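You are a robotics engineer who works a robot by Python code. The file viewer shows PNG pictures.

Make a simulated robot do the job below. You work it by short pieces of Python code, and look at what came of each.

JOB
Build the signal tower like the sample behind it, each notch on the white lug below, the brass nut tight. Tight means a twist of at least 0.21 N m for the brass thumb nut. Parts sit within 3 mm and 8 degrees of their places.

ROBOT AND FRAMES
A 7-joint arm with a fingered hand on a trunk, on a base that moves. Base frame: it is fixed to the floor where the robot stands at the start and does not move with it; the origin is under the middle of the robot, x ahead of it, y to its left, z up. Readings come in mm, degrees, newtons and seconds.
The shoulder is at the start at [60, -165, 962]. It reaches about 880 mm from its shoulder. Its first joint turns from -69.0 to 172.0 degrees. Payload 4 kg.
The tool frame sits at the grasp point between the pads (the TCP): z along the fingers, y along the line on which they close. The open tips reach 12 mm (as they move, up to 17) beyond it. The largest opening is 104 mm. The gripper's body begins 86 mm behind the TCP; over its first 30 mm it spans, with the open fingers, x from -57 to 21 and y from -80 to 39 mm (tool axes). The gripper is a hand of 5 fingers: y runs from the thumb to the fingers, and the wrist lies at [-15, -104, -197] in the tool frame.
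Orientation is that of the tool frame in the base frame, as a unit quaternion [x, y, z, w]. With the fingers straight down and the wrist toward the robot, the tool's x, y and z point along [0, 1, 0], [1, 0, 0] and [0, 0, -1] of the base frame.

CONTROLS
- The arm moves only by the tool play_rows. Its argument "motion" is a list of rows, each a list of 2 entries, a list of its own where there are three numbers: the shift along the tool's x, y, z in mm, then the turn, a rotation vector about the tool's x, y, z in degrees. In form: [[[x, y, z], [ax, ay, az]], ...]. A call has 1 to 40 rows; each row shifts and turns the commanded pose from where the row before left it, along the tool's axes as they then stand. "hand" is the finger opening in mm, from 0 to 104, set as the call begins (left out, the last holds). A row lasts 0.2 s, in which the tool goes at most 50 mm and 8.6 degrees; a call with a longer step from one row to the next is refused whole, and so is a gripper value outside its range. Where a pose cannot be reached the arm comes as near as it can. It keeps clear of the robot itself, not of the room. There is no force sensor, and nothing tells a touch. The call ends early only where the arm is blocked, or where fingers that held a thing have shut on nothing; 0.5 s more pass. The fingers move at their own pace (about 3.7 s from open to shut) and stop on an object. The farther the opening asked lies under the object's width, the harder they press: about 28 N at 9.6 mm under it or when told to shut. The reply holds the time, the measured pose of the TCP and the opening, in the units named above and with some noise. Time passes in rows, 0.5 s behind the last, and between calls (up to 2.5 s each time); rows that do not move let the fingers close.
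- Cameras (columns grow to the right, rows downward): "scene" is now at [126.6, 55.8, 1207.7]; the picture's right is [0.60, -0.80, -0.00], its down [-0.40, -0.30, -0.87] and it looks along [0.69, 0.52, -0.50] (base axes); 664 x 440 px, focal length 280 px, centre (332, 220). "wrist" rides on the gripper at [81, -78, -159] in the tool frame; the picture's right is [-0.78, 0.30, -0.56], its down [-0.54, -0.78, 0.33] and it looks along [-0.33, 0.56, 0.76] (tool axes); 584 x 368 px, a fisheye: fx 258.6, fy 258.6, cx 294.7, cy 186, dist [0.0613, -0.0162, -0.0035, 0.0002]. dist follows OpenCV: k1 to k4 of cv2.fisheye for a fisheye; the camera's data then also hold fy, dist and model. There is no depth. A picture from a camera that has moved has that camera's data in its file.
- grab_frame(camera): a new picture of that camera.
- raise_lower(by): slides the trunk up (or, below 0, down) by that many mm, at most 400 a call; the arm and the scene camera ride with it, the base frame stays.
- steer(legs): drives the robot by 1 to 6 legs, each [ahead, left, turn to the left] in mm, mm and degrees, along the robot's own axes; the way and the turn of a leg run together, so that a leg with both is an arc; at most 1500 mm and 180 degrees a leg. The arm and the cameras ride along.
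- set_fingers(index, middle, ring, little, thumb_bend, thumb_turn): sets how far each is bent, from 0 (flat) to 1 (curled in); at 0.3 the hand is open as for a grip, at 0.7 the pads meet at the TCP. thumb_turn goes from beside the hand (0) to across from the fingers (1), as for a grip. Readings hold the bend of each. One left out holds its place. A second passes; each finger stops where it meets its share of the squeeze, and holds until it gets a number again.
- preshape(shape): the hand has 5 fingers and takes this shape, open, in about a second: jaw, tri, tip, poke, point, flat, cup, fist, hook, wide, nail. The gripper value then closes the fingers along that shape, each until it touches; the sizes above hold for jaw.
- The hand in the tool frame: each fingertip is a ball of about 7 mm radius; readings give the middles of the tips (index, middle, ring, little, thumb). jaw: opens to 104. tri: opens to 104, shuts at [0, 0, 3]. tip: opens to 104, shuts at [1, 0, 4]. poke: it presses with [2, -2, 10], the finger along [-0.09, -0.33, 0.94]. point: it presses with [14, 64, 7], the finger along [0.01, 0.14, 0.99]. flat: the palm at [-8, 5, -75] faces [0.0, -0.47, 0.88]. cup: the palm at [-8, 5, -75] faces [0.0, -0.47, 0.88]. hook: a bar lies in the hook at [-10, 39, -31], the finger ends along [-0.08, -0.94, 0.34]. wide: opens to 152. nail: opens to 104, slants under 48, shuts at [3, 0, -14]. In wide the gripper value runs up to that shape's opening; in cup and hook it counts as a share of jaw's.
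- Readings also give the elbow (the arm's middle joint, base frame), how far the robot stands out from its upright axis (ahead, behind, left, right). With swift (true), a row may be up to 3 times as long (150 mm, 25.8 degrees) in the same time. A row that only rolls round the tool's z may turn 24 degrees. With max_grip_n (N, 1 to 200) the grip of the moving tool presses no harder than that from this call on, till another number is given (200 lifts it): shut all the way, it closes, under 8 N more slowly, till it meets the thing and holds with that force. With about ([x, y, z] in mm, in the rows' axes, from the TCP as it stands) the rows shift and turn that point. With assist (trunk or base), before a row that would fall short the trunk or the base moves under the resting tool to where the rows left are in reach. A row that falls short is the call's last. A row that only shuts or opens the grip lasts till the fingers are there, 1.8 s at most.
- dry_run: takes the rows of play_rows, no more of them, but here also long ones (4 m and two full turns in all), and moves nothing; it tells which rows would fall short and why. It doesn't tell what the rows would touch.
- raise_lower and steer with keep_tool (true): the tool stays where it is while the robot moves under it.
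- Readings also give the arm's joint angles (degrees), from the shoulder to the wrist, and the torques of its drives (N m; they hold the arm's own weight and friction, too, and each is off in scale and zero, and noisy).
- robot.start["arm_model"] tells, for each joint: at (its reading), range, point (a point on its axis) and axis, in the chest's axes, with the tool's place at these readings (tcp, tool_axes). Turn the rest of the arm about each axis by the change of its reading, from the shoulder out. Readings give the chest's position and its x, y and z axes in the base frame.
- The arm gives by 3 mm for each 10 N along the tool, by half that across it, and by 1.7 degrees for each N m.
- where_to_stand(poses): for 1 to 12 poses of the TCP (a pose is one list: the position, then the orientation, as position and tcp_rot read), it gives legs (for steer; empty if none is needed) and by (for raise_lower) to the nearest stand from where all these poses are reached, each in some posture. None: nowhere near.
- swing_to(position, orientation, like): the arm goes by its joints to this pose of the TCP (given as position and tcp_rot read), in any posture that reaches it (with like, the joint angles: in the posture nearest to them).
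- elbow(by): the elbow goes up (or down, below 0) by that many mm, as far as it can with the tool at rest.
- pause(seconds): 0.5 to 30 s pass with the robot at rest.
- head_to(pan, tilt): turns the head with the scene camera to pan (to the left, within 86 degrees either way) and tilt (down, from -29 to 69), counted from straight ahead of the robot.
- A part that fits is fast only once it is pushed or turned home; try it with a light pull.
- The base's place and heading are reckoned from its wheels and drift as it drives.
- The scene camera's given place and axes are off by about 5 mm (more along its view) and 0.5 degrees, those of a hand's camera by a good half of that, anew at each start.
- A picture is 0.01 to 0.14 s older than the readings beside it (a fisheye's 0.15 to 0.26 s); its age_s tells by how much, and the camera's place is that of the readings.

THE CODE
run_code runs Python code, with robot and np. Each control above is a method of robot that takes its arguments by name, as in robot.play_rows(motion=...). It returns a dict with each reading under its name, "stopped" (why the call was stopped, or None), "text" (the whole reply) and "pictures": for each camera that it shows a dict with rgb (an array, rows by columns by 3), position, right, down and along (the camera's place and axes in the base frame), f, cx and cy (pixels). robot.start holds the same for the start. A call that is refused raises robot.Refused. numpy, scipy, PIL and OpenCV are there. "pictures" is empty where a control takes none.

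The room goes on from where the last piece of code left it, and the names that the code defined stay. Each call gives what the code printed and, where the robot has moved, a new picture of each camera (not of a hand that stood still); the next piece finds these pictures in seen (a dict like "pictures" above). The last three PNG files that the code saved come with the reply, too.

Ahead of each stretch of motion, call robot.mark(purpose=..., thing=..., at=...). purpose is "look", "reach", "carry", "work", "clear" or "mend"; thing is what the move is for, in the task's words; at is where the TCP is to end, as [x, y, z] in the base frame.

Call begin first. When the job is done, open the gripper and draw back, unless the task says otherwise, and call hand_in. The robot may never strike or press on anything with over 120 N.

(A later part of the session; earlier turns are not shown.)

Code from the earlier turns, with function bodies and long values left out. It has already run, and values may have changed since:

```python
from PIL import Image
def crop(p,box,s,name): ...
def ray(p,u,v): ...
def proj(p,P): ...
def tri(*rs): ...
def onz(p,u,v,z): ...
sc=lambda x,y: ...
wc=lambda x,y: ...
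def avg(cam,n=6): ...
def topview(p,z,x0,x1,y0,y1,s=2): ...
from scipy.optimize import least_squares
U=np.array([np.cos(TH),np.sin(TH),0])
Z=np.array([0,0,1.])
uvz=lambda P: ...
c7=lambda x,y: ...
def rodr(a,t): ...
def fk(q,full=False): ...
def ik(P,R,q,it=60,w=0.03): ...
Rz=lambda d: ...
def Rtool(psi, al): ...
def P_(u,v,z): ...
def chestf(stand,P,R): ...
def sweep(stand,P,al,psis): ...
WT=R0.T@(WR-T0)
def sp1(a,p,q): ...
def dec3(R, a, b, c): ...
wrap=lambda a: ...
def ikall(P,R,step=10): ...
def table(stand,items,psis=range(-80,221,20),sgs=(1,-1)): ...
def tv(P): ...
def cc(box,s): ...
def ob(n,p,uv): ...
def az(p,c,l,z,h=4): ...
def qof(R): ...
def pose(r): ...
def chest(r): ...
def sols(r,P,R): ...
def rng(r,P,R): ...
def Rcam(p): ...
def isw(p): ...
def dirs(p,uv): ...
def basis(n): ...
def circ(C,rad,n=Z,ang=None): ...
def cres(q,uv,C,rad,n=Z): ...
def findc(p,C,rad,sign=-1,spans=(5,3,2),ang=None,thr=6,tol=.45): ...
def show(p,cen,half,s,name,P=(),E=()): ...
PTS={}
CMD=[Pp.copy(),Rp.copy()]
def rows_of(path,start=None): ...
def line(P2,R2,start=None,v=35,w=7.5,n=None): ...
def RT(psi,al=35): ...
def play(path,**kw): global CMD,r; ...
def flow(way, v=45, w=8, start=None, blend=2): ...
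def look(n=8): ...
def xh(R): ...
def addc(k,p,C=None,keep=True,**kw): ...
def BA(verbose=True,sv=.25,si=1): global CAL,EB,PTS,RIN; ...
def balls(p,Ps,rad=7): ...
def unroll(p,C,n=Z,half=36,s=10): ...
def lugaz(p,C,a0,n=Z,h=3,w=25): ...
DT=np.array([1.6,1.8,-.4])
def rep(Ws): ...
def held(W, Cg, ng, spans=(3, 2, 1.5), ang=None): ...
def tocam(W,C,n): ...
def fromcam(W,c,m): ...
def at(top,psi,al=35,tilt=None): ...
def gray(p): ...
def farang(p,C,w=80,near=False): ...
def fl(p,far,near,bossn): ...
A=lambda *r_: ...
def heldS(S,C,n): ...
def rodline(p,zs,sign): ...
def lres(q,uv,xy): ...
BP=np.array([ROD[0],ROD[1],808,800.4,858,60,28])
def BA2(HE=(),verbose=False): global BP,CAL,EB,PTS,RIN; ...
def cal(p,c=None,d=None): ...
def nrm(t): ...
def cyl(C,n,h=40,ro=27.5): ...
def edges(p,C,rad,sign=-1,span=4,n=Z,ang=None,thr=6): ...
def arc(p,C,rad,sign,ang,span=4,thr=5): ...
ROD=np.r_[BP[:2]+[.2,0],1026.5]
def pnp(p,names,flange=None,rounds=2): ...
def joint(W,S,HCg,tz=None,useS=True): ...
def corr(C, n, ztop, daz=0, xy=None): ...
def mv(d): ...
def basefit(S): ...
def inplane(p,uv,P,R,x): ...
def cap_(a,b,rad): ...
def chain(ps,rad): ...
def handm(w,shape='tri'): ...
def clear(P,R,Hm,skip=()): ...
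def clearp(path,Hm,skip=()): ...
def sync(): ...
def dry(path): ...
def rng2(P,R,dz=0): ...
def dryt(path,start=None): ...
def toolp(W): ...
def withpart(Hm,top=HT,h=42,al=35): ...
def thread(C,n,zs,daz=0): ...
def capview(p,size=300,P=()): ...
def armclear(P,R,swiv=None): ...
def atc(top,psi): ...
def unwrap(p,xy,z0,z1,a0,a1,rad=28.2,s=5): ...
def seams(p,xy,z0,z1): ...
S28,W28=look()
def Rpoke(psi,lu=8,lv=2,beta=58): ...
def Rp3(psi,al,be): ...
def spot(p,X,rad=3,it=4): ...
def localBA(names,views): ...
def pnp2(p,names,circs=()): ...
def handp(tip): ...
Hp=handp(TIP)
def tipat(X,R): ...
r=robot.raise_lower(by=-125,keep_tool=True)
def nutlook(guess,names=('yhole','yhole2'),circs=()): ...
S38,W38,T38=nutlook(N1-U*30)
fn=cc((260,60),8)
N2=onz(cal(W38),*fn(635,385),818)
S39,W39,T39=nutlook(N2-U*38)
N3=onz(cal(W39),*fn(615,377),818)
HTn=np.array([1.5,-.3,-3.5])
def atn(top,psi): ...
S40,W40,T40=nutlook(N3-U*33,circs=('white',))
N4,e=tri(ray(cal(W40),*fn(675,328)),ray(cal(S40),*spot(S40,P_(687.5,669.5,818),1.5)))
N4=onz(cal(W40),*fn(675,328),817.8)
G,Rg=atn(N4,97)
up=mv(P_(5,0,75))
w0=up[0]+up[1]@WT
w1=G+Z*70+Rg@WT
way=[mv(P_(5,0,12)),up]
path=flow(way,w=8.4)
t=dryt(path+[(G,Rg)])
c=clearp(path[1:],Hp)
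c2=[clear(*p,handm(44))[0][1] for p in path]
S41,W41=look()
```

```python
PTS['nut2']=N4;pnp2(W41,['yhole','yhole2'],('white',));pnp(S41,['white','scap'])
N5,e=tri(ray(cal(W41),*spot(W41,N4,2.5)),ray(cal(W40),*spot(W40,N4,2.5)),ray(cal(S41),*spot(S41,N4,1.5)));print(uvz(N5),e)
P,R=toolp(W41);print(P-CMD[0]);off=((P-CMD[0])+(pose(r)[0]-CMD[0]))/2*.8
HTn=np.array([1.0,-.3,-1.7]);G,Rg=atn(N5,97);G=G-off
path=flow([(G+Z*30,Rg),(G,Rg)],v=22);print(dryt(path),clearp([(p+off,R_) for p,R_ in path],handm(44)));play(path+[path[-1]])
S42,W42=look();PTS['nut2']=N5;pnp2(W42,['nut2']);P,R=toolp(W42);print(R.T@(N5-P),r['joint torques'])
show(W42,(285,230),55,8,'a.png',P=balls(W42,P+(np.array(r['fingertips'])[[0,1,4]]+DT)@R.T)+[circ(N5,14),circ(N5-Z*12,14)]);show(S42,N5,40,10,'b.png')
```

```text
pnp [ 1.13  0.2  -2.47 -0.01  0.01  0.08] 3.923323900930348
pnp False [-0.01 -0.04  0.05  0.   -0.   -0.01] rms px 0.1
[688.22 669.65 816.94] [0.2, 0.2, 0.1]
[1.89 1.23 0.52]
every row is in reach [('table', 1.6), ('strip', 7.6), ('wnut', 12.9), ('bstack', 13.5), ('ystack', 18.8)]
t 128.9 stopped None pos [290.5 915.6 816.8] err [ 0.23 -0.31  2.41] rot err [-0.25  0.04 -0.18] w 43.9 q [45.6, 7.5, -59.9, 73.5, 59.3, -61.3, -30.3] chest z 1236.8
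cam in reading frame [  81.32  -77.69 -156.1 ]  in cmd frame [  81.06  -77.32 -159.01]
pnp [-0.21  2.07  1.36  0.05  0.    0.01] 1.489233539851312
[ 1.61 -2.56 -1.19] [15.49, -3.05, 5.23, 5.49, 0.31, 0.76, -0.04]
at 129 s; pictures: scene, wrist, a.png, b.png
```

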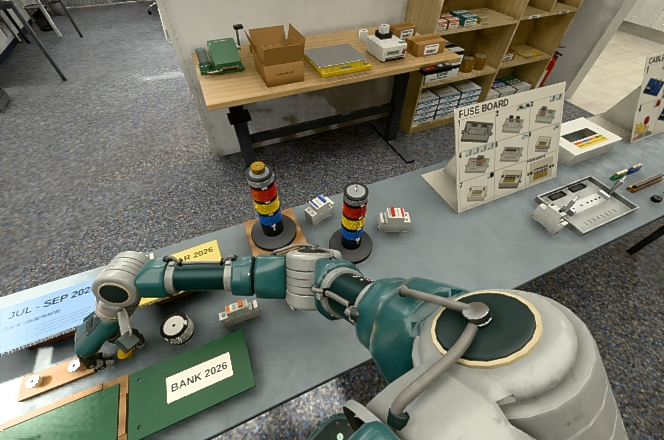

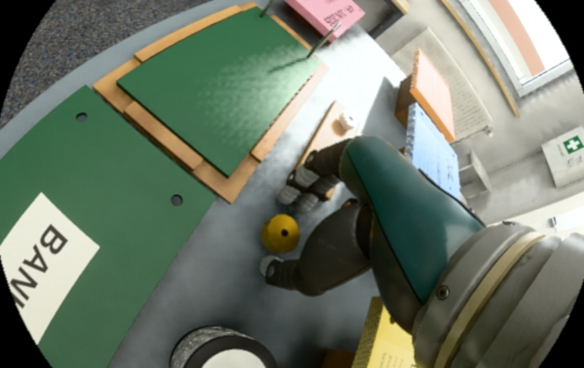

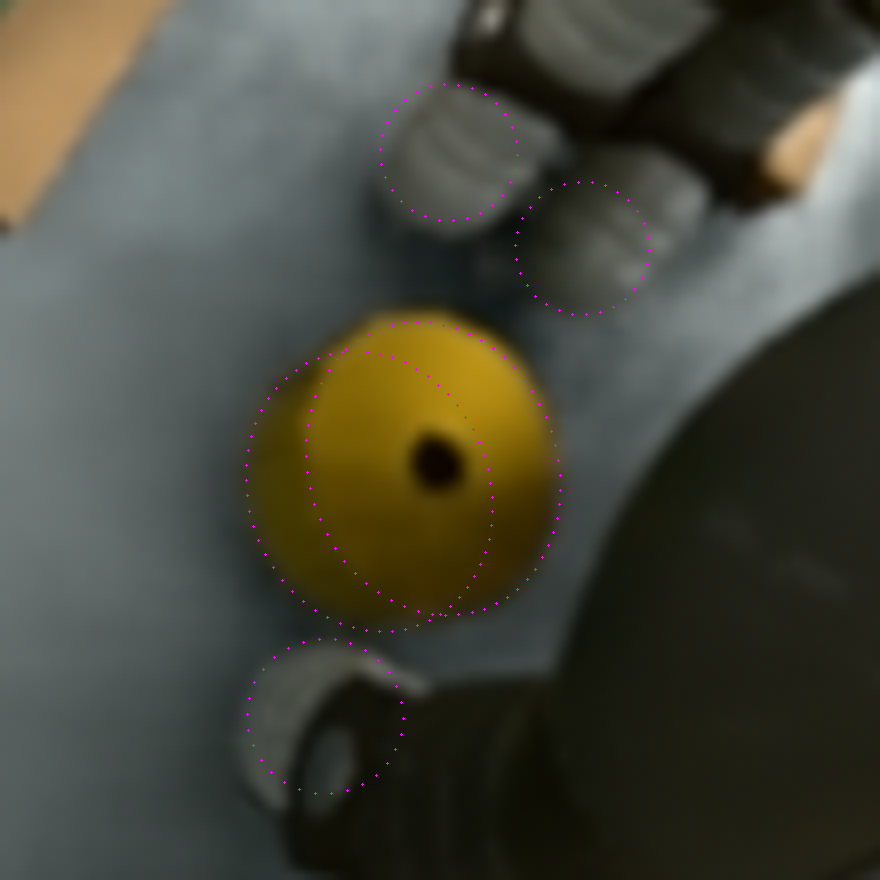

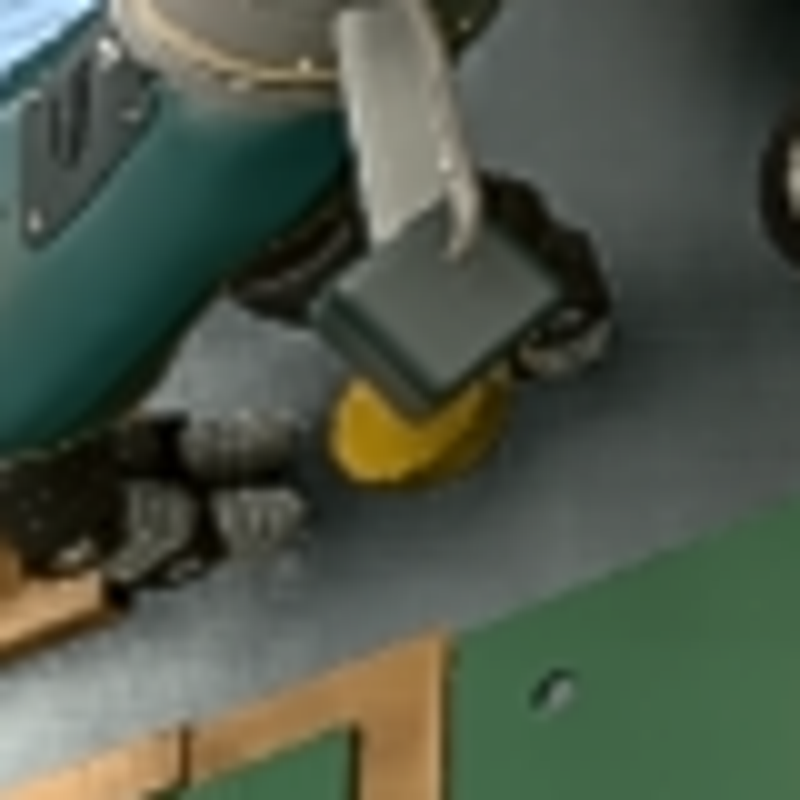

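```python
tg=mv(CMD[1]@np.array([.4,-2.8,.4]));play([tg]*6,hand=16);print(r['fingertips'])
S43,W43=look();pnp2(W43,['nut2']);P,R=toolp(W43);print(R.T@(N5-P),r['joint torques'])
def gm(a,g=.6): return (255*(a/255.)**g).astype(np.uint8)
a=show(W42,(282,230),35,9,None,P=[circ(N5,14),circ(N5-Z*12,14)]);b=show(W43,(282,230),35,9,None,P=[circ(N5,14),circ(N5-Z*12,14)]);Image.fromarray(gm(np.hstack([a,b]))).save('a.png')
```

```text
t 130.6 stopped None pos [290.5 914.1 815.5] err [-1.06  0.71  1.51] rot err [-0.25  0.04 -0.18] w 20.0 q [45.4, 7.9, -59.8, 73.9, 59.4, -61.3, -30.4] chest z 1236.8
[[8.8, 16.3, 4.5], [-9.2, 16.3, 3.3], [-24.0, -6.1, -63.5], [-36.4, -6.7, -69.1], [-0.3, -16.8, 2.1]]
cam in reading frame [  79.91  -78.81 -157.5 ]  in cmd frame [  80.12  -76.87 -159.51]
pnp [ 0.05  0.34  0.24  0.01 -0.    0.  ] 0.04285178484411047
[ 1.34  1.57 -2.36] [16.21, -3.22, 5.47, 5.46, 0.37, 0.72, 0.0]
at 131 s; pictures: scene, wrist, a.png
```

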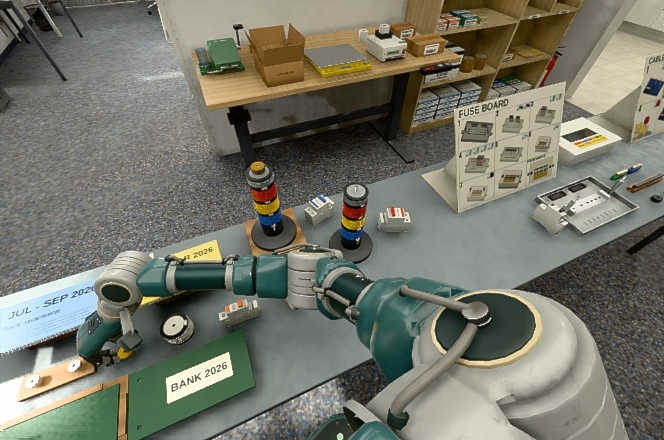

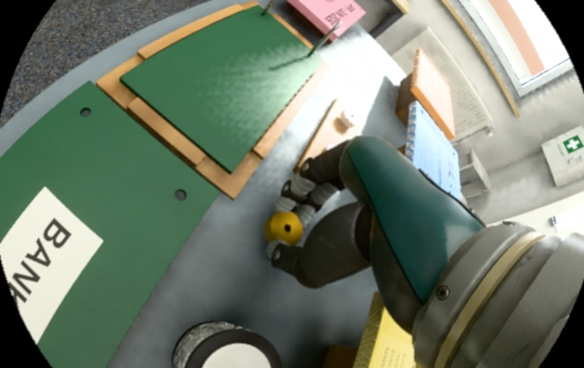

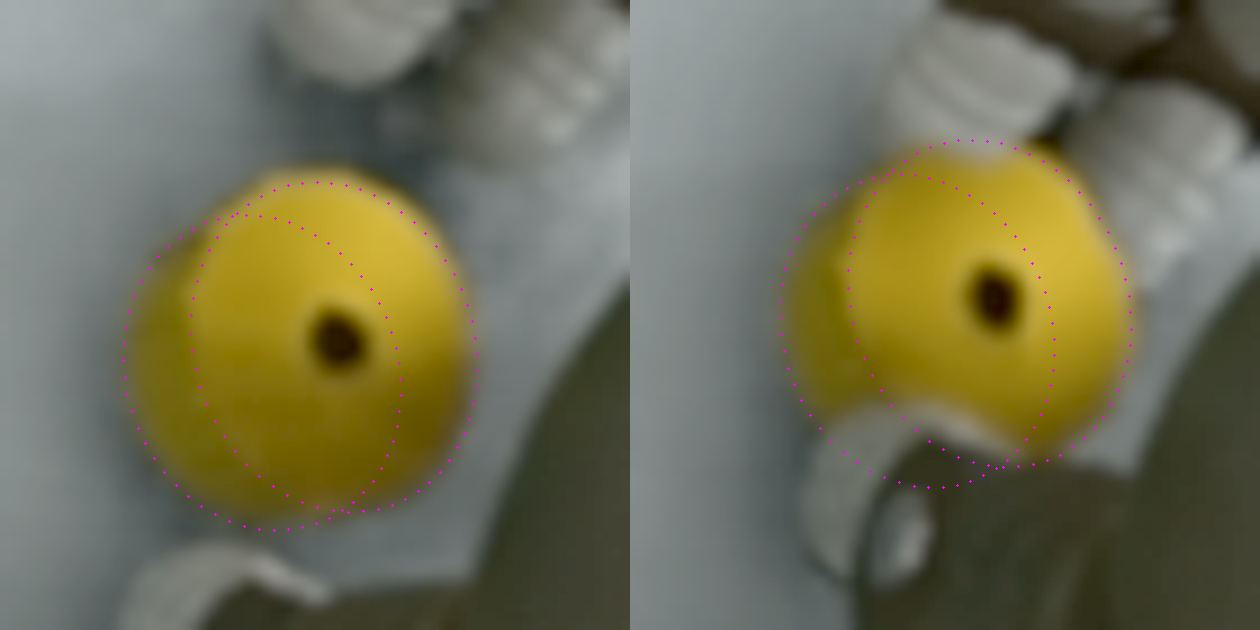

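```python
HCn=tocam(W43,N5,Z);HTn=np.array([1.3,1.0,-2.2]);ROD[2]=1027.3
robot.mark(purpose='carry',thing='brass thumb nut',at=atn(ROD+Z*14,105)[0].tolist())
r=robot.raise_lower(by=135);CMD[0]=CMD[0]+Z*135;print(r['position'],CMD[0],r['width'],r['fingertips']);CMD[0]=(sync()+pose(r)[0])/2
assert 14<r['width']<27
path=flow([atn(P_(670,400,1040),100),atn(P_(705,185,1072),105),atn(ROD+Z*40,105),atn(ROD+Z*23,105)]);t=dryt(path+[atn(ROD+Z*12,p) for p in range(105,-170,-15)]);c=clearp(path[:-3],handm(20));print(t,c)
assert dryt(path).startswith('every') and c[0][1]>15
play(path+[path[-1]]);print(r['fingertips'])
S44,W44=look();crop(W44,(0,0,584,368),2,'a.png');show(S44,ROD,35,12,'b.png')
```

```text
[289.8, 914.2, 949.1] [291.56 913.39 948.99] 20.6 [[8.8, 16.3, 4.5], [-9.2, 16.3, 3.3], [-25.5, -4.0, -65.6], [-37.4, -6.0, -69.5], [-0.3, -16.8, 2.1]]
every row is in reach [('tower', 48.0), ('rod', 54.6), ('sample', 80.5), ('ystack', 85.8), ('bstack', 86.0)]
t 136.3 stopped None pos [ 616.9  453.7 1048.8] err [ 2.35 -2.61  0.7 ] rot err [-0.34  0.24 -0.49] w 20.3 q [23.7, 79.2, -33.9, 87.1, 117.8, -77.7, -90.3] chest z 1371.1
[[9.1, 16.1, 2.9], [-9.2, 16.3, 3.3], [-25.5, -4.0, -65.6], [-37.4, -6.0, -69.5], [0.8, -18.0, 3.3]]
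cam in reading frame [  80.17  -78.07 -158.62]  in cmd frame [  79.79  -80.66 -160.  ]
at 136 s; pictures: scene, wrist, a.png, b.png
```

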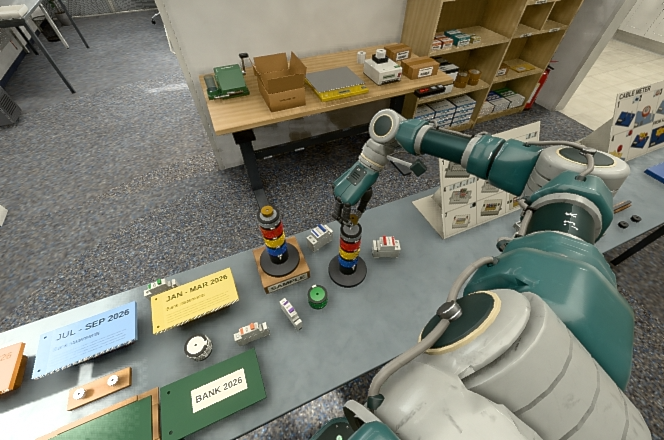

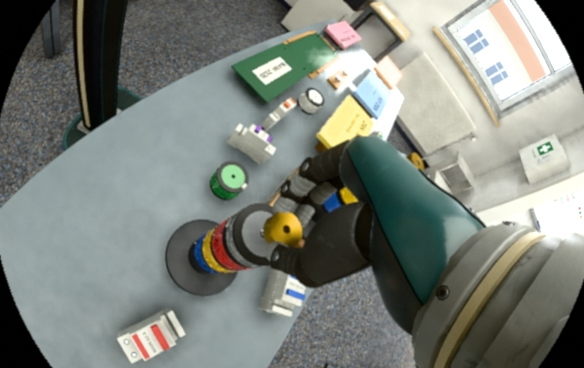

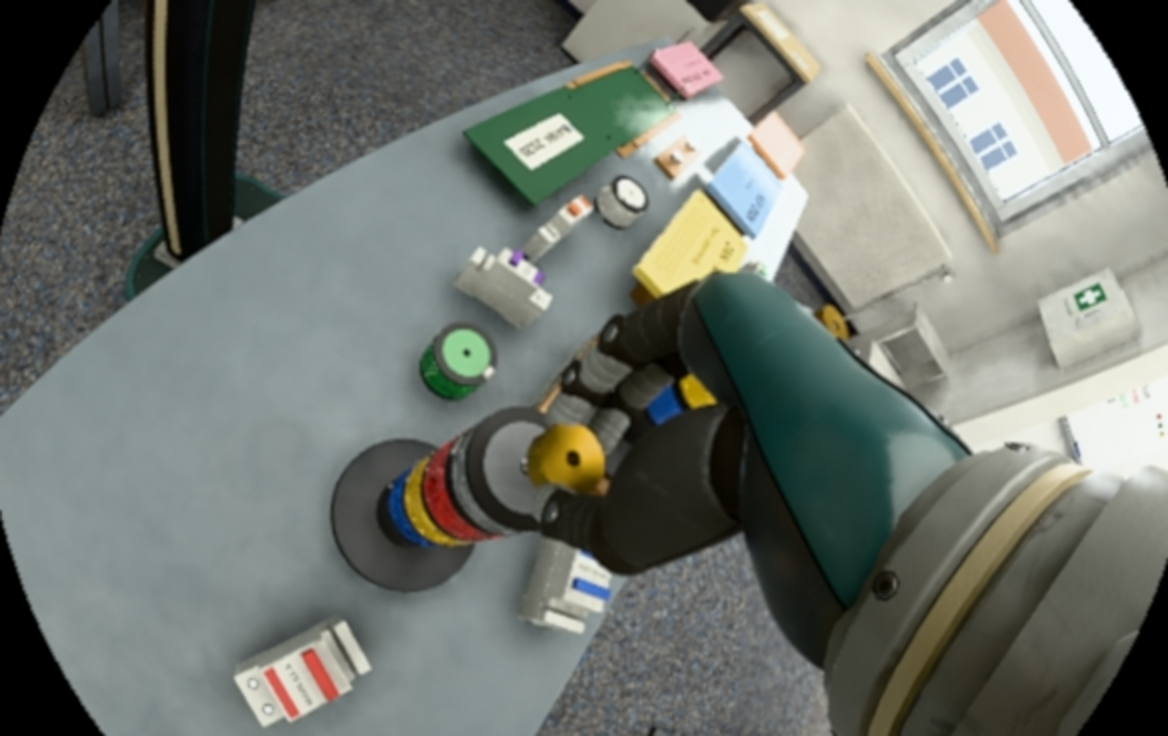

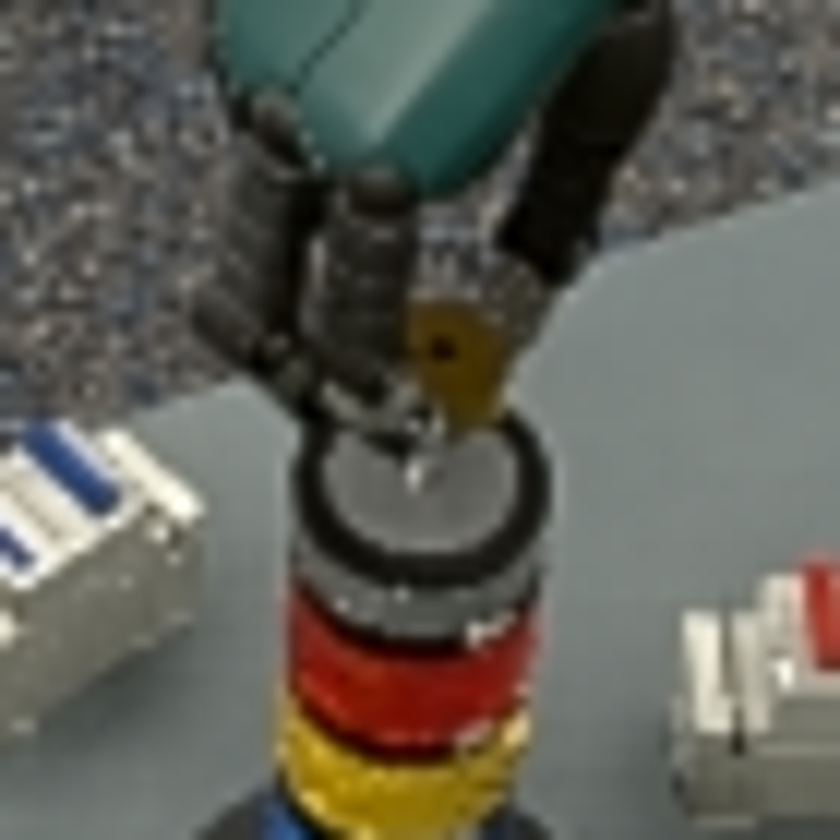

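```python
FL0=(A((70,110),(250,290)),A((130,230)))
def nutmeas(S,W,names=('green','white'),useS=True):
    pnp(S,['white','green','scap']);pnp(W,list(names),FL0);Cg,ng=fromcam(W,*HCn);uv=spot(W,Cg,2.7)
    o,d=ray(cal(W),*uv);Cw=o+d*np.linalg.norm(HCn[0]);print('hole px',uv,'by grasp depth',Cw-np.r_[ROD[:2],0],'tilt by grasp',np.degrees(ng[:2]))
    if not useS: return Cw
    C,e=tri((o,d),ray(cal(S),*spot(S,Cw,1.5)));print('triangulated',C-np.r_[ROD[:2],0],e);return C
C44=nutmeas(S44,W44);print(spot(W43,N5,2.7))
CT=np.r_[ROD[:2],1013.2];a=findc(W44,CT,RIN,spans=(3,2),ang=farang(W44,CT,95,True));b=findc(S44,CT,RIN,spans=(3,2),ang=farang(S44,CT,120,True));print(a[1]-CT,a[2],b[1]-CT,b[2],findc(S28,CT,RIN)[1]-CT)
print('cap top',tri(ray(cal(W44),*proj(cal(W44),a[1])[0]),ray(cal(S44),*proj(cal(S44),b[1])[0]))[0]-np.r_[ROD[:2],0])
a=show(W43,(276,230),40,8,None,P=[circ(N5,14),circ(N5-Z*12,14)]);b=show(W44,(276,230),40,8,None,P=[circ(C44,14),circ(C44-Z*12,14),circ(CT,RIN),circ(CT,2.5,Z,np.arange(0,360,30))]);Image.fromarray(gm(np.hstack([a,b]),.8)).save('a.png')
```

```text
pnp False [-0.03  0.01 -0.01 -0.    0.01  0.  ] rms px 0.12
pnp True [ 0.45 -0.39 -0.06  0.07  0.04 -0.04] rms px 0.1
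hole px [286.12 229.05] by grasp depth [   3.75   -2.24 1050.61] tilt by grasp [0.16 0.03]
triangulated [   3.87   -2.06 1050.66] [0.2, 0.2]
[287.08 227.97]
[ 0.11 -0.66  0.  ] 20.53007084099346 [0.06 0.26 0.  ] 20.93970907174683 [0.38 0.1  0.  ]
cap top [   0.27    0.01 1012.58]
at 136 s; pictures: a.png
```

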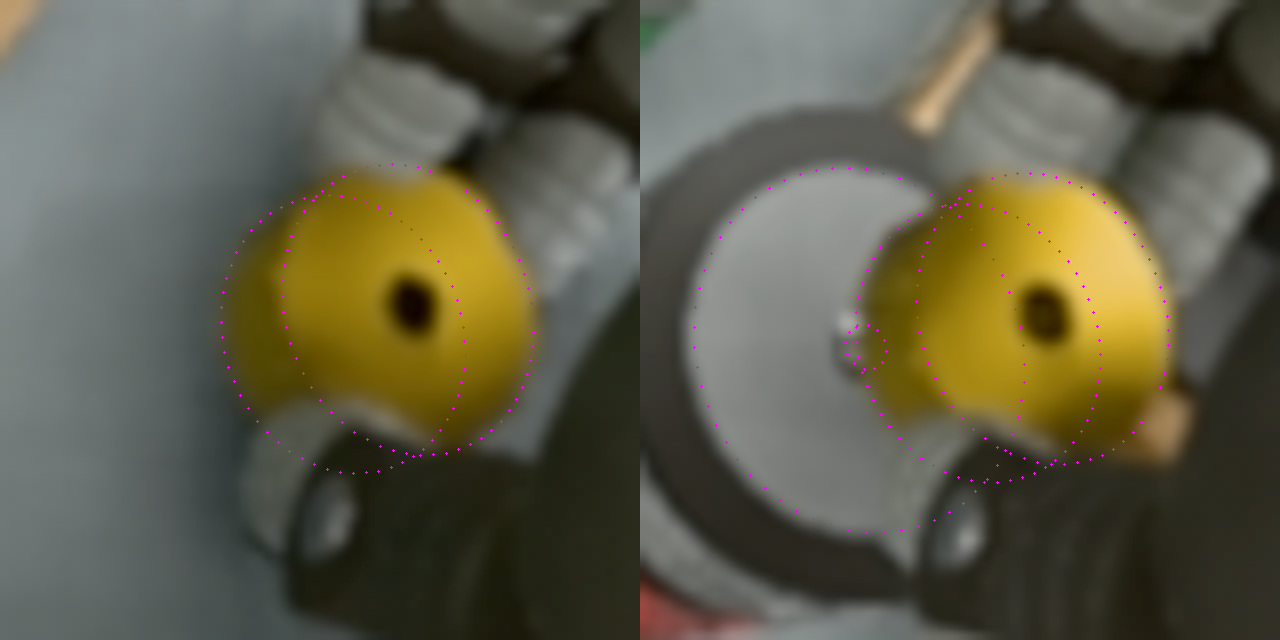

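```python
ROD[:2]+=[.1,0]
d=np.r_[ROD[:2]-C44[:2],0]+[.05,.05,0]
play([mv(d*.7-Z*2),mv(d-Z*4),mv(d-Z*5),mv(d-Z*5)]);print(r['joint torques'])
S45,W45=look();C45=nutmeas(S45,W45)
```

```text
t 137.4 stopped None pos [ 612.1  457.3 1043.4] err [ 1.28 -1.13  0.3 ] rot err [-0.45  0.19 -0.49] w 20.3 q [23.1, 79.1, -34.1, 88.1, 117.5, -76.5, -89.8] chest z 1371.1
[8.38, 14.62, 7.63, 1.3, 0.79, -0.01, -0.03]
cam in reading frame [  80.91  -78.6  -158.31]  in cmd frame [  80.18  -79.07 -159.5 ]
pnp False [-0.05  0.02 -0.02 -0.    0.02  0.  ] rms px 0.11
pnp True [ 0.22 -0.38  0.49  0.07  0.05 -0.08] rms px 0.13
hole px [286.17 229.07] by grasp depth [  -1.21    0.51 1045.49] tilt by grasp [0.05 0.13]
triangulated [  -1.05    1.03 1045.13] [0.3, 0.3]
at 137 s; pictures: scene, wrist
```

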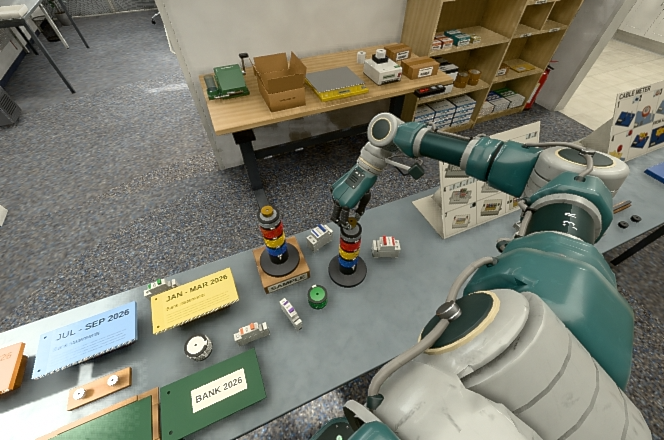

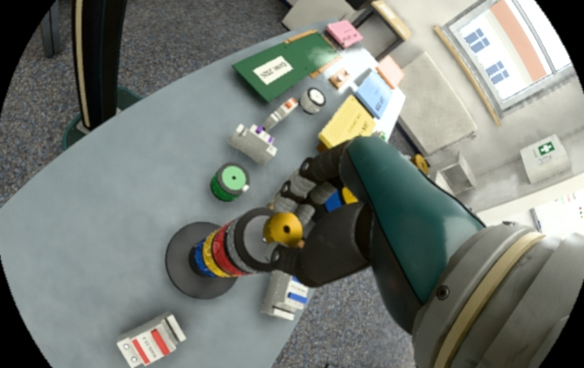

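```python
d=np.array([.95,-.65,0]);tq=r['joint torques']
play([mv(d-Z*1),mv(d-Z*2.5),mv(d-Z*4.3),mv(d-Z*6),mv(d-Z*6)]);print(tq,r['joint torques'],r['fingertips'])
S46,W46=look();C46=nutmeas(S46,W46)
b=show(W46,(276,230),40,10,None,P=[circ(C46,14),circ(C46-Z*12,14),circ(CT,RIN)]);Image.fromarray(gm(b,.8)).save('a.png')
```

```text
t 138.4 stopped None pos [ 611.6  457.4 1037.6] err [-0.17 -0.38  0.5 ] rot err [-0.45  0.19 -0.49] w 20.6 q [22.8, 78.6, -34.3, 87.8, 117.2, -76.1, -90.1] chest z 1371.1
[8.38, 14.62, 7.63, 1.3, 0.79, -0.01, -0.03] [8.11, 13.32, 7.27, 1.9, 1.01, 0.13, 0.07] [[9.1, 16.1, 2.9], [-8.1, 16.1, 3.1], [-25.5, -4.0, -65.6], [-37.4, -6.0, -69.5], [0.8, -18.0, 3.3]]
cam in reading frame [  81.15  -79.6  -158.5 ]  in cmd frame [  80.98  -78.53 -159.9 ]
pnp False [-0.05 -0.03  0.08  0.    0.01 -0.  ] rms px 0.12
pnp True [ 0.55  0.16  1.32  0.1  -0.   -0.03] rms px 0.12
hole px [286.24 229.3 ] by grasp depth [  -0.78    0.15 1040.65] tilt by grasp [0.06 0.16]
triangulated [  -0.72    0.7  1039.99] [0.1, 0.1]
at 138 s; pictures: scene, wrist, a.png
```

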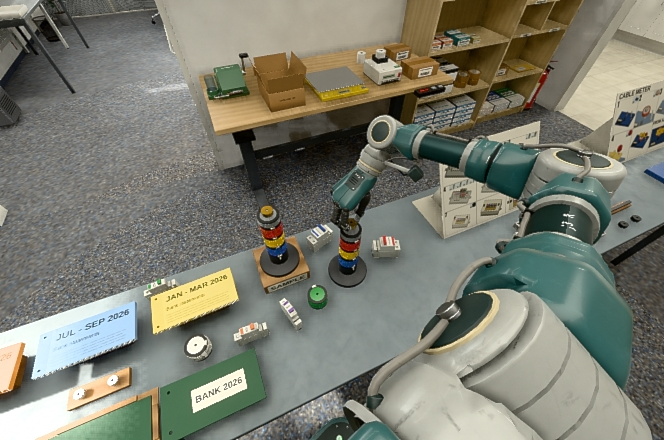

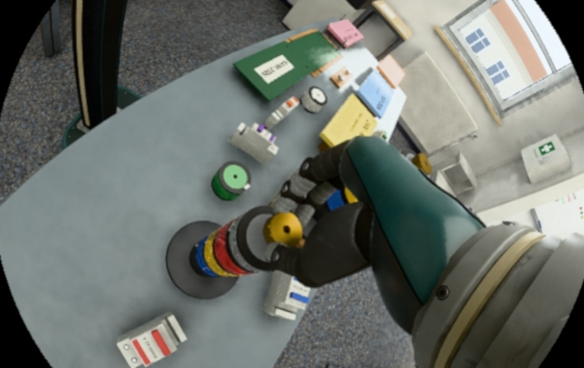

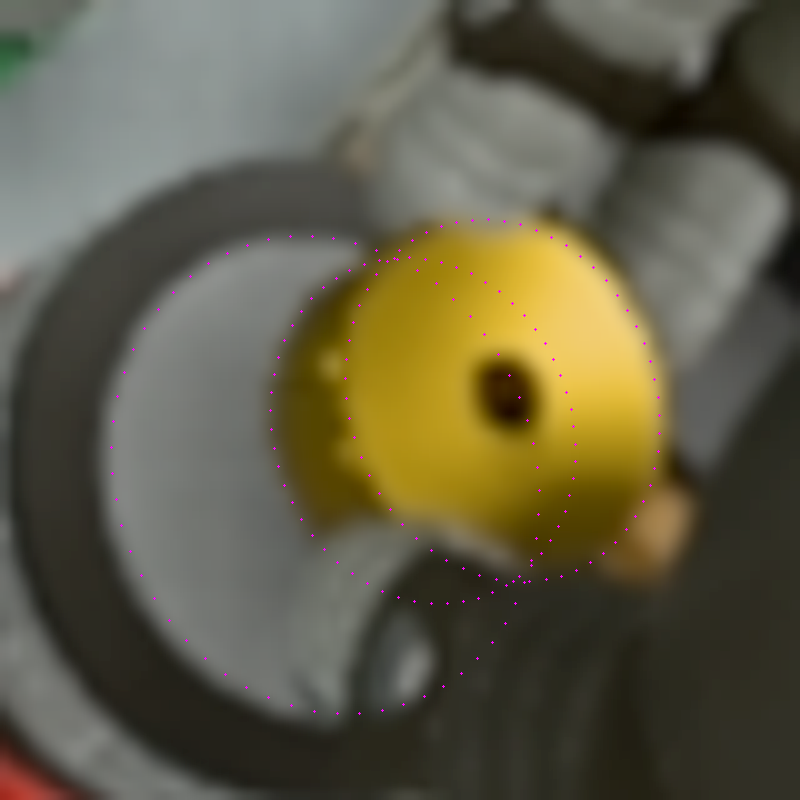

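```python
d=np.array([.4,-.3,0]);tq=r['joint torques']
play([mv(d-Z*1.5),mv(d-Z*3),mv(d-Z*3)]);print(tq,r['joint torques'],r['fingertips'])
S47,W47=look();C47=nutmeas(S47,W47)
b=show(W47,(276,230),40,10,None,P=[circ(C47,14),circ(C47-Z*12,14),circ(CT,RIN)]);Image.fromarray(gm(b,.8)).save('a.png')
```

```text
t 139.5 stopped None pos [ 611.5  455.  1035.5] err [-0.67 -2.48  1.4 ] rot err [-0.45  0.19 -0.49] w 20.6 q [22.4, 78.7, -34.4, 87.5, 117.3, -75.8, -90.7] chest z 1371.1
[8.11, 13.32, 7.27, 1.9, 1.01, 0.13, 0.07] [8.54, 13.79, 7.58, 1.82, 0.73, 0.01, 0.07] [[9.1, 16.1, 2.9], [-8.1, 16.1, 3.1], [-25.5, -4.0, -65.6], [-37.4, -6.0, -69.5], [0.8, -18.0, 3.3]]
cam in reading frame [  79.11  -77.54 -157.93]  in cmd frame [  80.72  -77.67 -160.2 ]
pnp False [-0.04 -0.   -0.03 -0.01  0.01  0.  ] rms px 0.11
pnp True [ 0.52 -0.58  0.   -0.06 -0.05 -0.  ] rms px 0.13
hole px [286.16 229.37] by grasp depth [  -0.82   -0.02 1036.68] tilt by grasp [0.08 0.12]
triangulated [  -0.85   -0.41 1037.18] [0.0, 0.0]
at 139 s; pictures: scene, wrist, a.png
```

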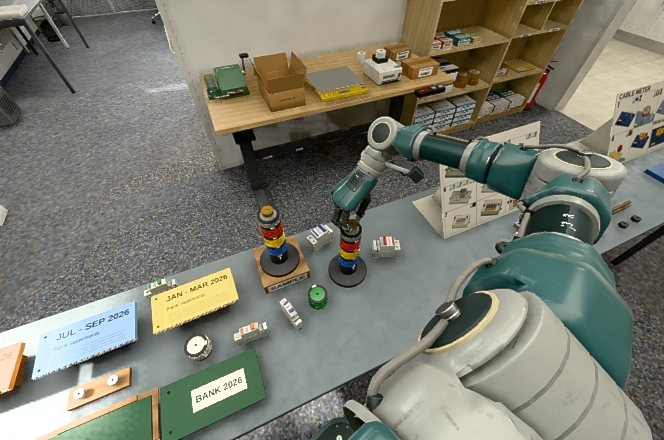

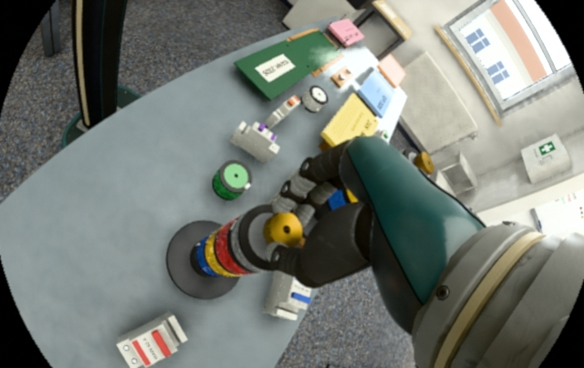

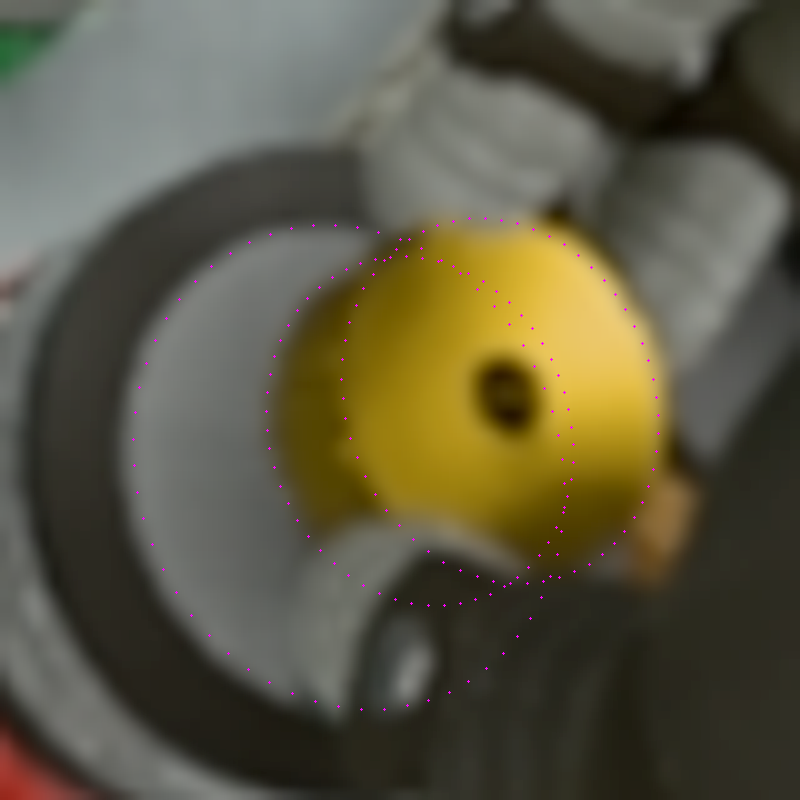

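```python
d=np.array([.5,0,0]);tq=r['joint torques']
play([mv(d-Z*2),mv(d-Z*4),mv(d-Z*5.5),mv(d-Z*5.5)]);print(tq,r['joint torques'],r['fingertips'])
S48,W48=look();C48=nutmeas(S48,W48)
b=show(W48,(276,230),40,10,None,P=[circ(C48,14),circ(C48-Z*12,14),circ(CT,RIN)]);Image.fromarray(gm(b,.8)).save('a.png')
```

```text
t 140.4 stopped None pos [ 612.6  456.2 1030.7] err [-0.07 -1.28  2.1 ] rot err [-0.45  0.19 -0.49] w 20.7 q [22.3, 78.0, -34.5, 87.0, 116.9, -75.8, -90.9] chest z 1371.1
[8.54, 13.79, 7.58, 1.82, 0.73, 0.01, 0.07] [8.29, 13.71, 7.37, 1.18, 0.61, 0.16, 0.01] [[9.1, 16.1, 2.9], [-8.1, 16.1, 3.1], [-25.5, -4.0, -65.6], [-37.4, -6.0, -69.5], [0.8, -18.0, 3.3]]
cam in reading frame [  81.19  -78.61 -158.11]  in cmd frame [  81.55  -78.26 -161.1 ]
pnp False [-0.05 -0.01 -0.01 -0.    0.02 -0.  ] rms px 0.12
pnp True [ 0.26  0.3   0.36  0.05  0.05 -0.16] rms px 0.12
hole px [286.54 229.51] by grasp depth [  -0.4    -0.07 1032.5 ] tilt by grasp [0.05 0.16]
triangulated [  -0.26    0.21 1032.42] [0.2, 0.2]
at 140 s; pictures: scene, wrist, a.png
```

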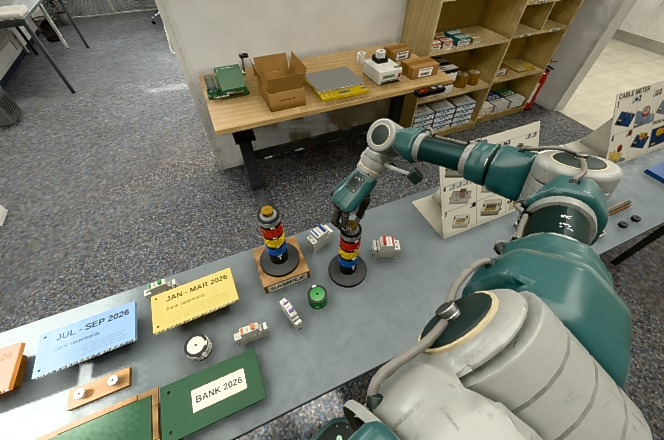

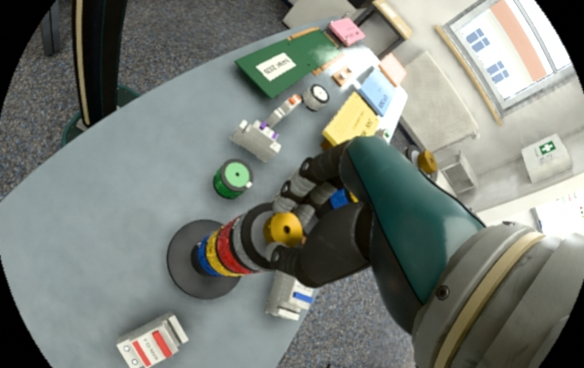

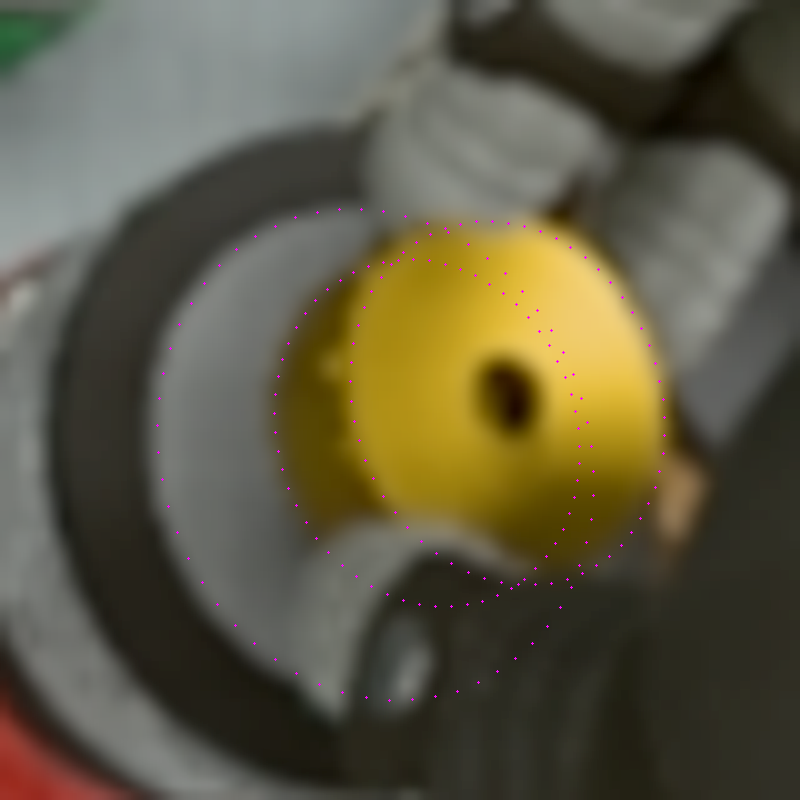

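```python
def roll(deg,dz=0,step=15):
    n=int(np.ceil(abs(deg)/step));w=np.ones(n+1);w[0]=w[-1]=.5;f=np.cumsum(w)/w.sum()
    return [(CMD[0]+CMD[1][:,2]*dz*a,CMD[1]@Rz(deg*a)) for a in f]
robot.mark(purpose='work',thing='brass thumb nut',at=[612.6,456.2,1026.5])
P0=CMD[0].copy();CMD[0]=P0-Z*2;path=[tuple(CMD)]+roll(90,.5);CMD[0]=P0
print(rows_of(path)[:3],dryt(path));tq=r['joint torques']
play(path+[path[-1]]);print(tq,r['joint torques'],r['fingertips'])
S49,W49=look();C49=nutmeas(S49,W49,('green','scap'),False);print('base',basefit(S49),findc(W49,CT-Z*.6,RIN,spans=(3,2),ang=farang(W49,CT,60,True))[1]-CT)
b=show(W49,(276,230),40,10,None,P=[circ(C49,14),circ(C49-Z*12,14),circ(CT,RIN)]);Image.fromarray(gm(b,.8)).save('a.png');show(S49,ROD-Z*80,50,8,'b.png')
```

```text
[[[0.0, 0.0, 2.0], [0.0, 0.0, 0.0]], [[0.0, 0.0, 0.042], [0.0, 0.0, 7.5]], [[0.0, 0.0, 0.083], [0.0, 0.0, 15.0]]] every row is in reach
t 143.3 stopped None pos [ 610.9  456.4 1029.7] err [-1.77 -1.08  3.6 ] rot err [-0.11  0.05 -0.12] w 20.5 q [11.9, 99.0, -46.7, 119.4, 39.6, -29.3, 62.8] chest z 1369.4
[8.29, 13.71, 7.37, 1.18, 0.61, 0.16, 0.01] [5.42, 12.49, 5.77, 0.37, -0.29, 0.29, -0.01] [[8.9, 14.8, 3.0], [-8.1, 16.1, 3.1], [-25.5, -4.0, -65.6], [-37.4, -6.0, -69.5], [-0.1, -19.6, 2.5]]
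cam in reading frame [  79.47  -76.19 -158.62]  in cmd frame [  80.19  -77.76 -162.3 ]
pnp False [-0.04 -0.02  0.02 -0.    0.01  0.  ] rms px 0.13
pnp True [-0.59 -0.33  0.82  0.03 -0.07  0.06] rms px 0.09
hole px [287.65 229.33] by grasp depth [   0.16    1.09 1032.69] tilt by grasp [-0.13 -0.02]
base [-0.3   0.07] [ 0.73  0.12 -0.6 ]
at 143 s; pictures: scene, wrist, a.png, b.png
```

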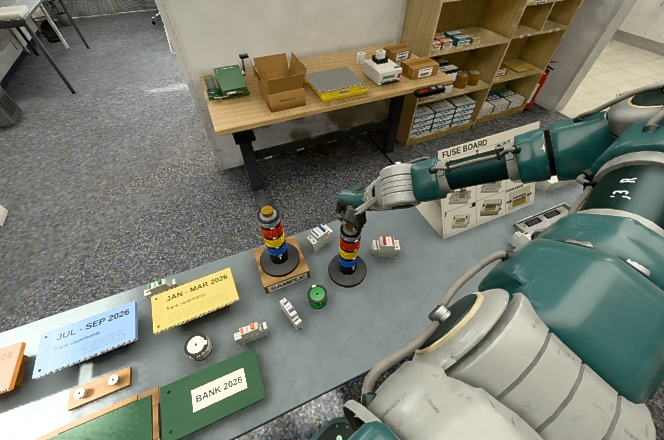

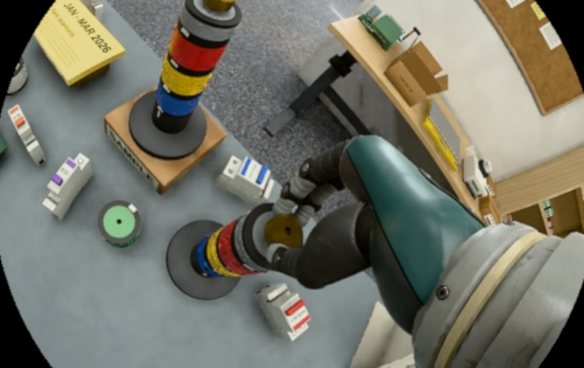

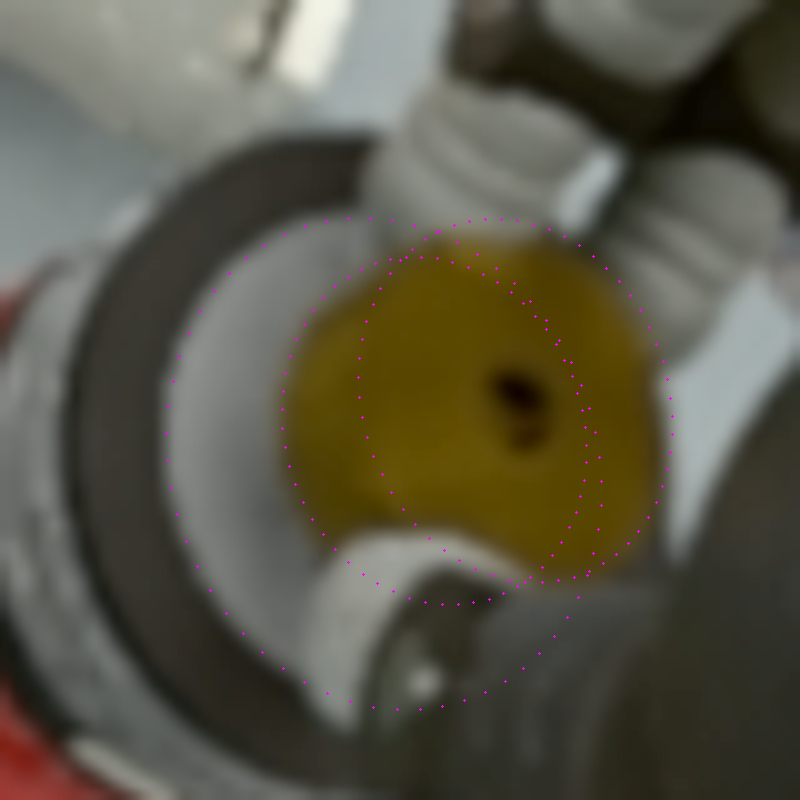

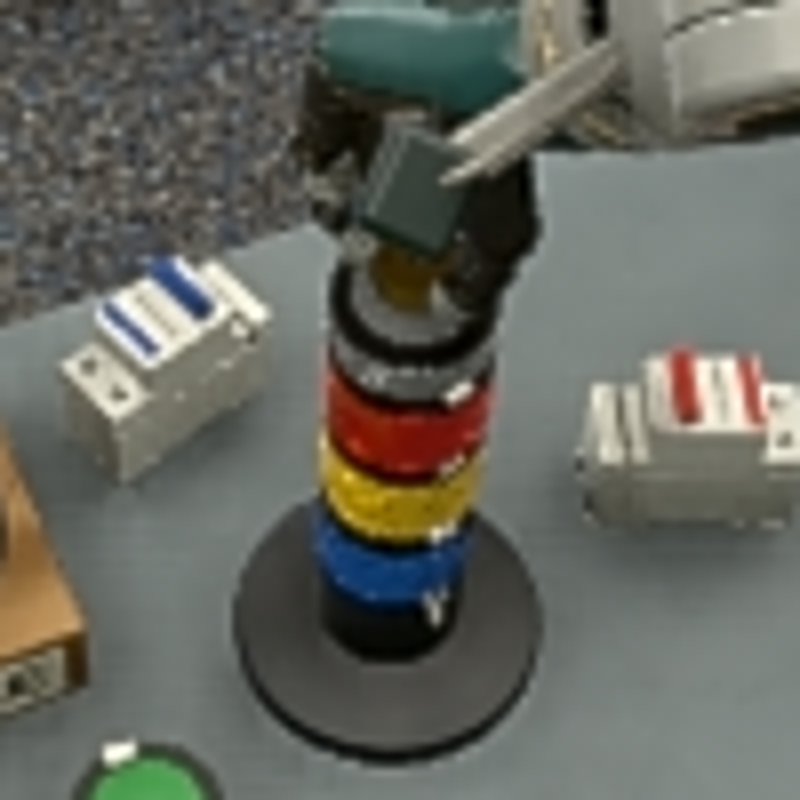

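```python
for dg in(240,210,195,180,165,150):
    t=dryt(roll(dg,.8));print(dg,t)
    if t.startswith('every'): break
dg=min(dg-10,190);TURN=90+dg
path=roll(dg,.8);play(path+[path[-1]]);print(dg,r['joint torques'],r['fingertips'])
S50,W50=look();pnp(S50,['white','scap']);print('base',basefit(S50))
def nutview(W,name='a.png'):
    PTS['tcap']=np.r_[ROD[:2]+[.15,0],1012.6];W['D6']=np.zeros(6);sg=np.array([1.5]*3+[.12]*3)
    for it in range(2):
        E=findc(W,PTS['tcap'],RIN,spans=(4,2),ang=farang(W,CT,65,True))[0];a=np.degrees(np.arctan2(*(CT-W['position'])[1::-1]))
        L=[(E,PTS['tcap'],RIN,EB[1])]+[(arc(W,np.r_[BP[:2],z],60,1,a+an)[0],np.r_[BP[:2],z],BP[5],0) for z,an in zip(BP[2:4],FL0)]
        s=least_squares(lambda d:np.concatenate([d/sg]+[(cres(cal(W,None,d),E,C,rad)-b)/.3 for E,C,rad,b in L]),np.zeros(6),loss='soft_l1',f_scale=2);W['D6']=s.x
    Wy=dict(W);c=W['rgb'].astype(float);Wy['g']=200*(c[...,0]-c[...,2])/(c[...,0]+c[...,2]+20);C=np.r_[ROD[:2],1031];q=cal(W)
    for it in range(2):
        E1=edges(Wy,C,14.3,-1,3,ang=farang(W,C,50));E2=edges(Wy,C-Z*12,14.3,-1,3,ang=farang(W,C,35,True))
        s=least_squares(lambda x:np.r_[cres(q,E1,np.r_[C[:2],x[0]],x[1]),cres(q,E2,np.r_[C[:2],x[0]-12],x[1])],[C[2],14.3],loss='soft_l1',f_scale=.3);C[2]=s.x[0]
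    P,R=toolp(W);print('nut top z, radius',s.x,'nut in tool',R.T@(C-P),'tool z',P[2])
    return gm(show(W,(276,230),40,7,None,P=[circ(C,14.3),circ(C-Z*12,14.3),circ(PTS['tcap'],RIN)],E=[E1,E2]),.8)
Image.fromarray(np.hstack([nutview(W) for W in(W48,W49,W50)])).save('a.png')
```

```text
240 would fall short: row 12, 13, 14, 15, 16, 17 (row 12: joint 2, 7 at its end (1 is at the shoulder); short by 2.0 mm and 12.0 degre
210 would fall short: row 12, 13, 14, 15 (row 12: joint 2, 7 at its end (1 is at the shoulder); short by 2.0 mm and 12.0 degrees; anot
195 would fall short: row 12, 13, 14 (row 12: joint 2, 7 at its end (1 is at the shoulder); short by 2.0 mm and 12.0 degrees; another 
180 would fall short: row 12, 13 (row 12: joint 2, 7 at its end (1 is at the shoulder); short by 2.0 mm and 12.0 degrees; another post
165 would fall short: row 12 (row 12: joint 2, 7 at its end (1 is at the shoulder); short by 2.0 mm and 4.0 degrees; another posture o
150 every row is in reach
t 147.2 stopped None pos [ 611.8  457.3 1028.6] err [-0.87 -0.18  3.3 ] rot err [-0.35 -0.09  0.03] w 20.9 q [-61.4, 139.5, 14.2, 95.4, 111.5, -73.2, 173.0] chest z 1371.3
140 [13.35, 3.84, 3.34, -2.53, -0.47, 0.72, -0.01] [[8.3, 15.5, 3.4], [-9.3, 16.3, 2.8], [-25.5, -4.0, -65.6], [-37.4, -6.0, -69.5], [-0.5, -17.6, 3.4]]
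cam in reading frame [  80.19  -78.32 -158.97]  in cmd frame [  78.92  -79.02 -162.  ]
pnp False [-0.06 -0.   -0.04  0.    0.02 -0.  ] rms px 0.14
base [-0.48  0.06]
nut top z, radius [1034.74   14.26] nut in tool [ 0.86  0.27 -3.59] tool z 1031.1431934300867
nut top z, radius [1031.34   13.32] nut in tool [ 0.14 -0.07 -1.9 ] tool z 1029.4393696939583
nut top z, radius [1032.41   13.04] nut in tool [ 0.99  0.93 -3.94] tool z 1028.46061496909
at 147 s; pictures: scene, wrist, a.png
```

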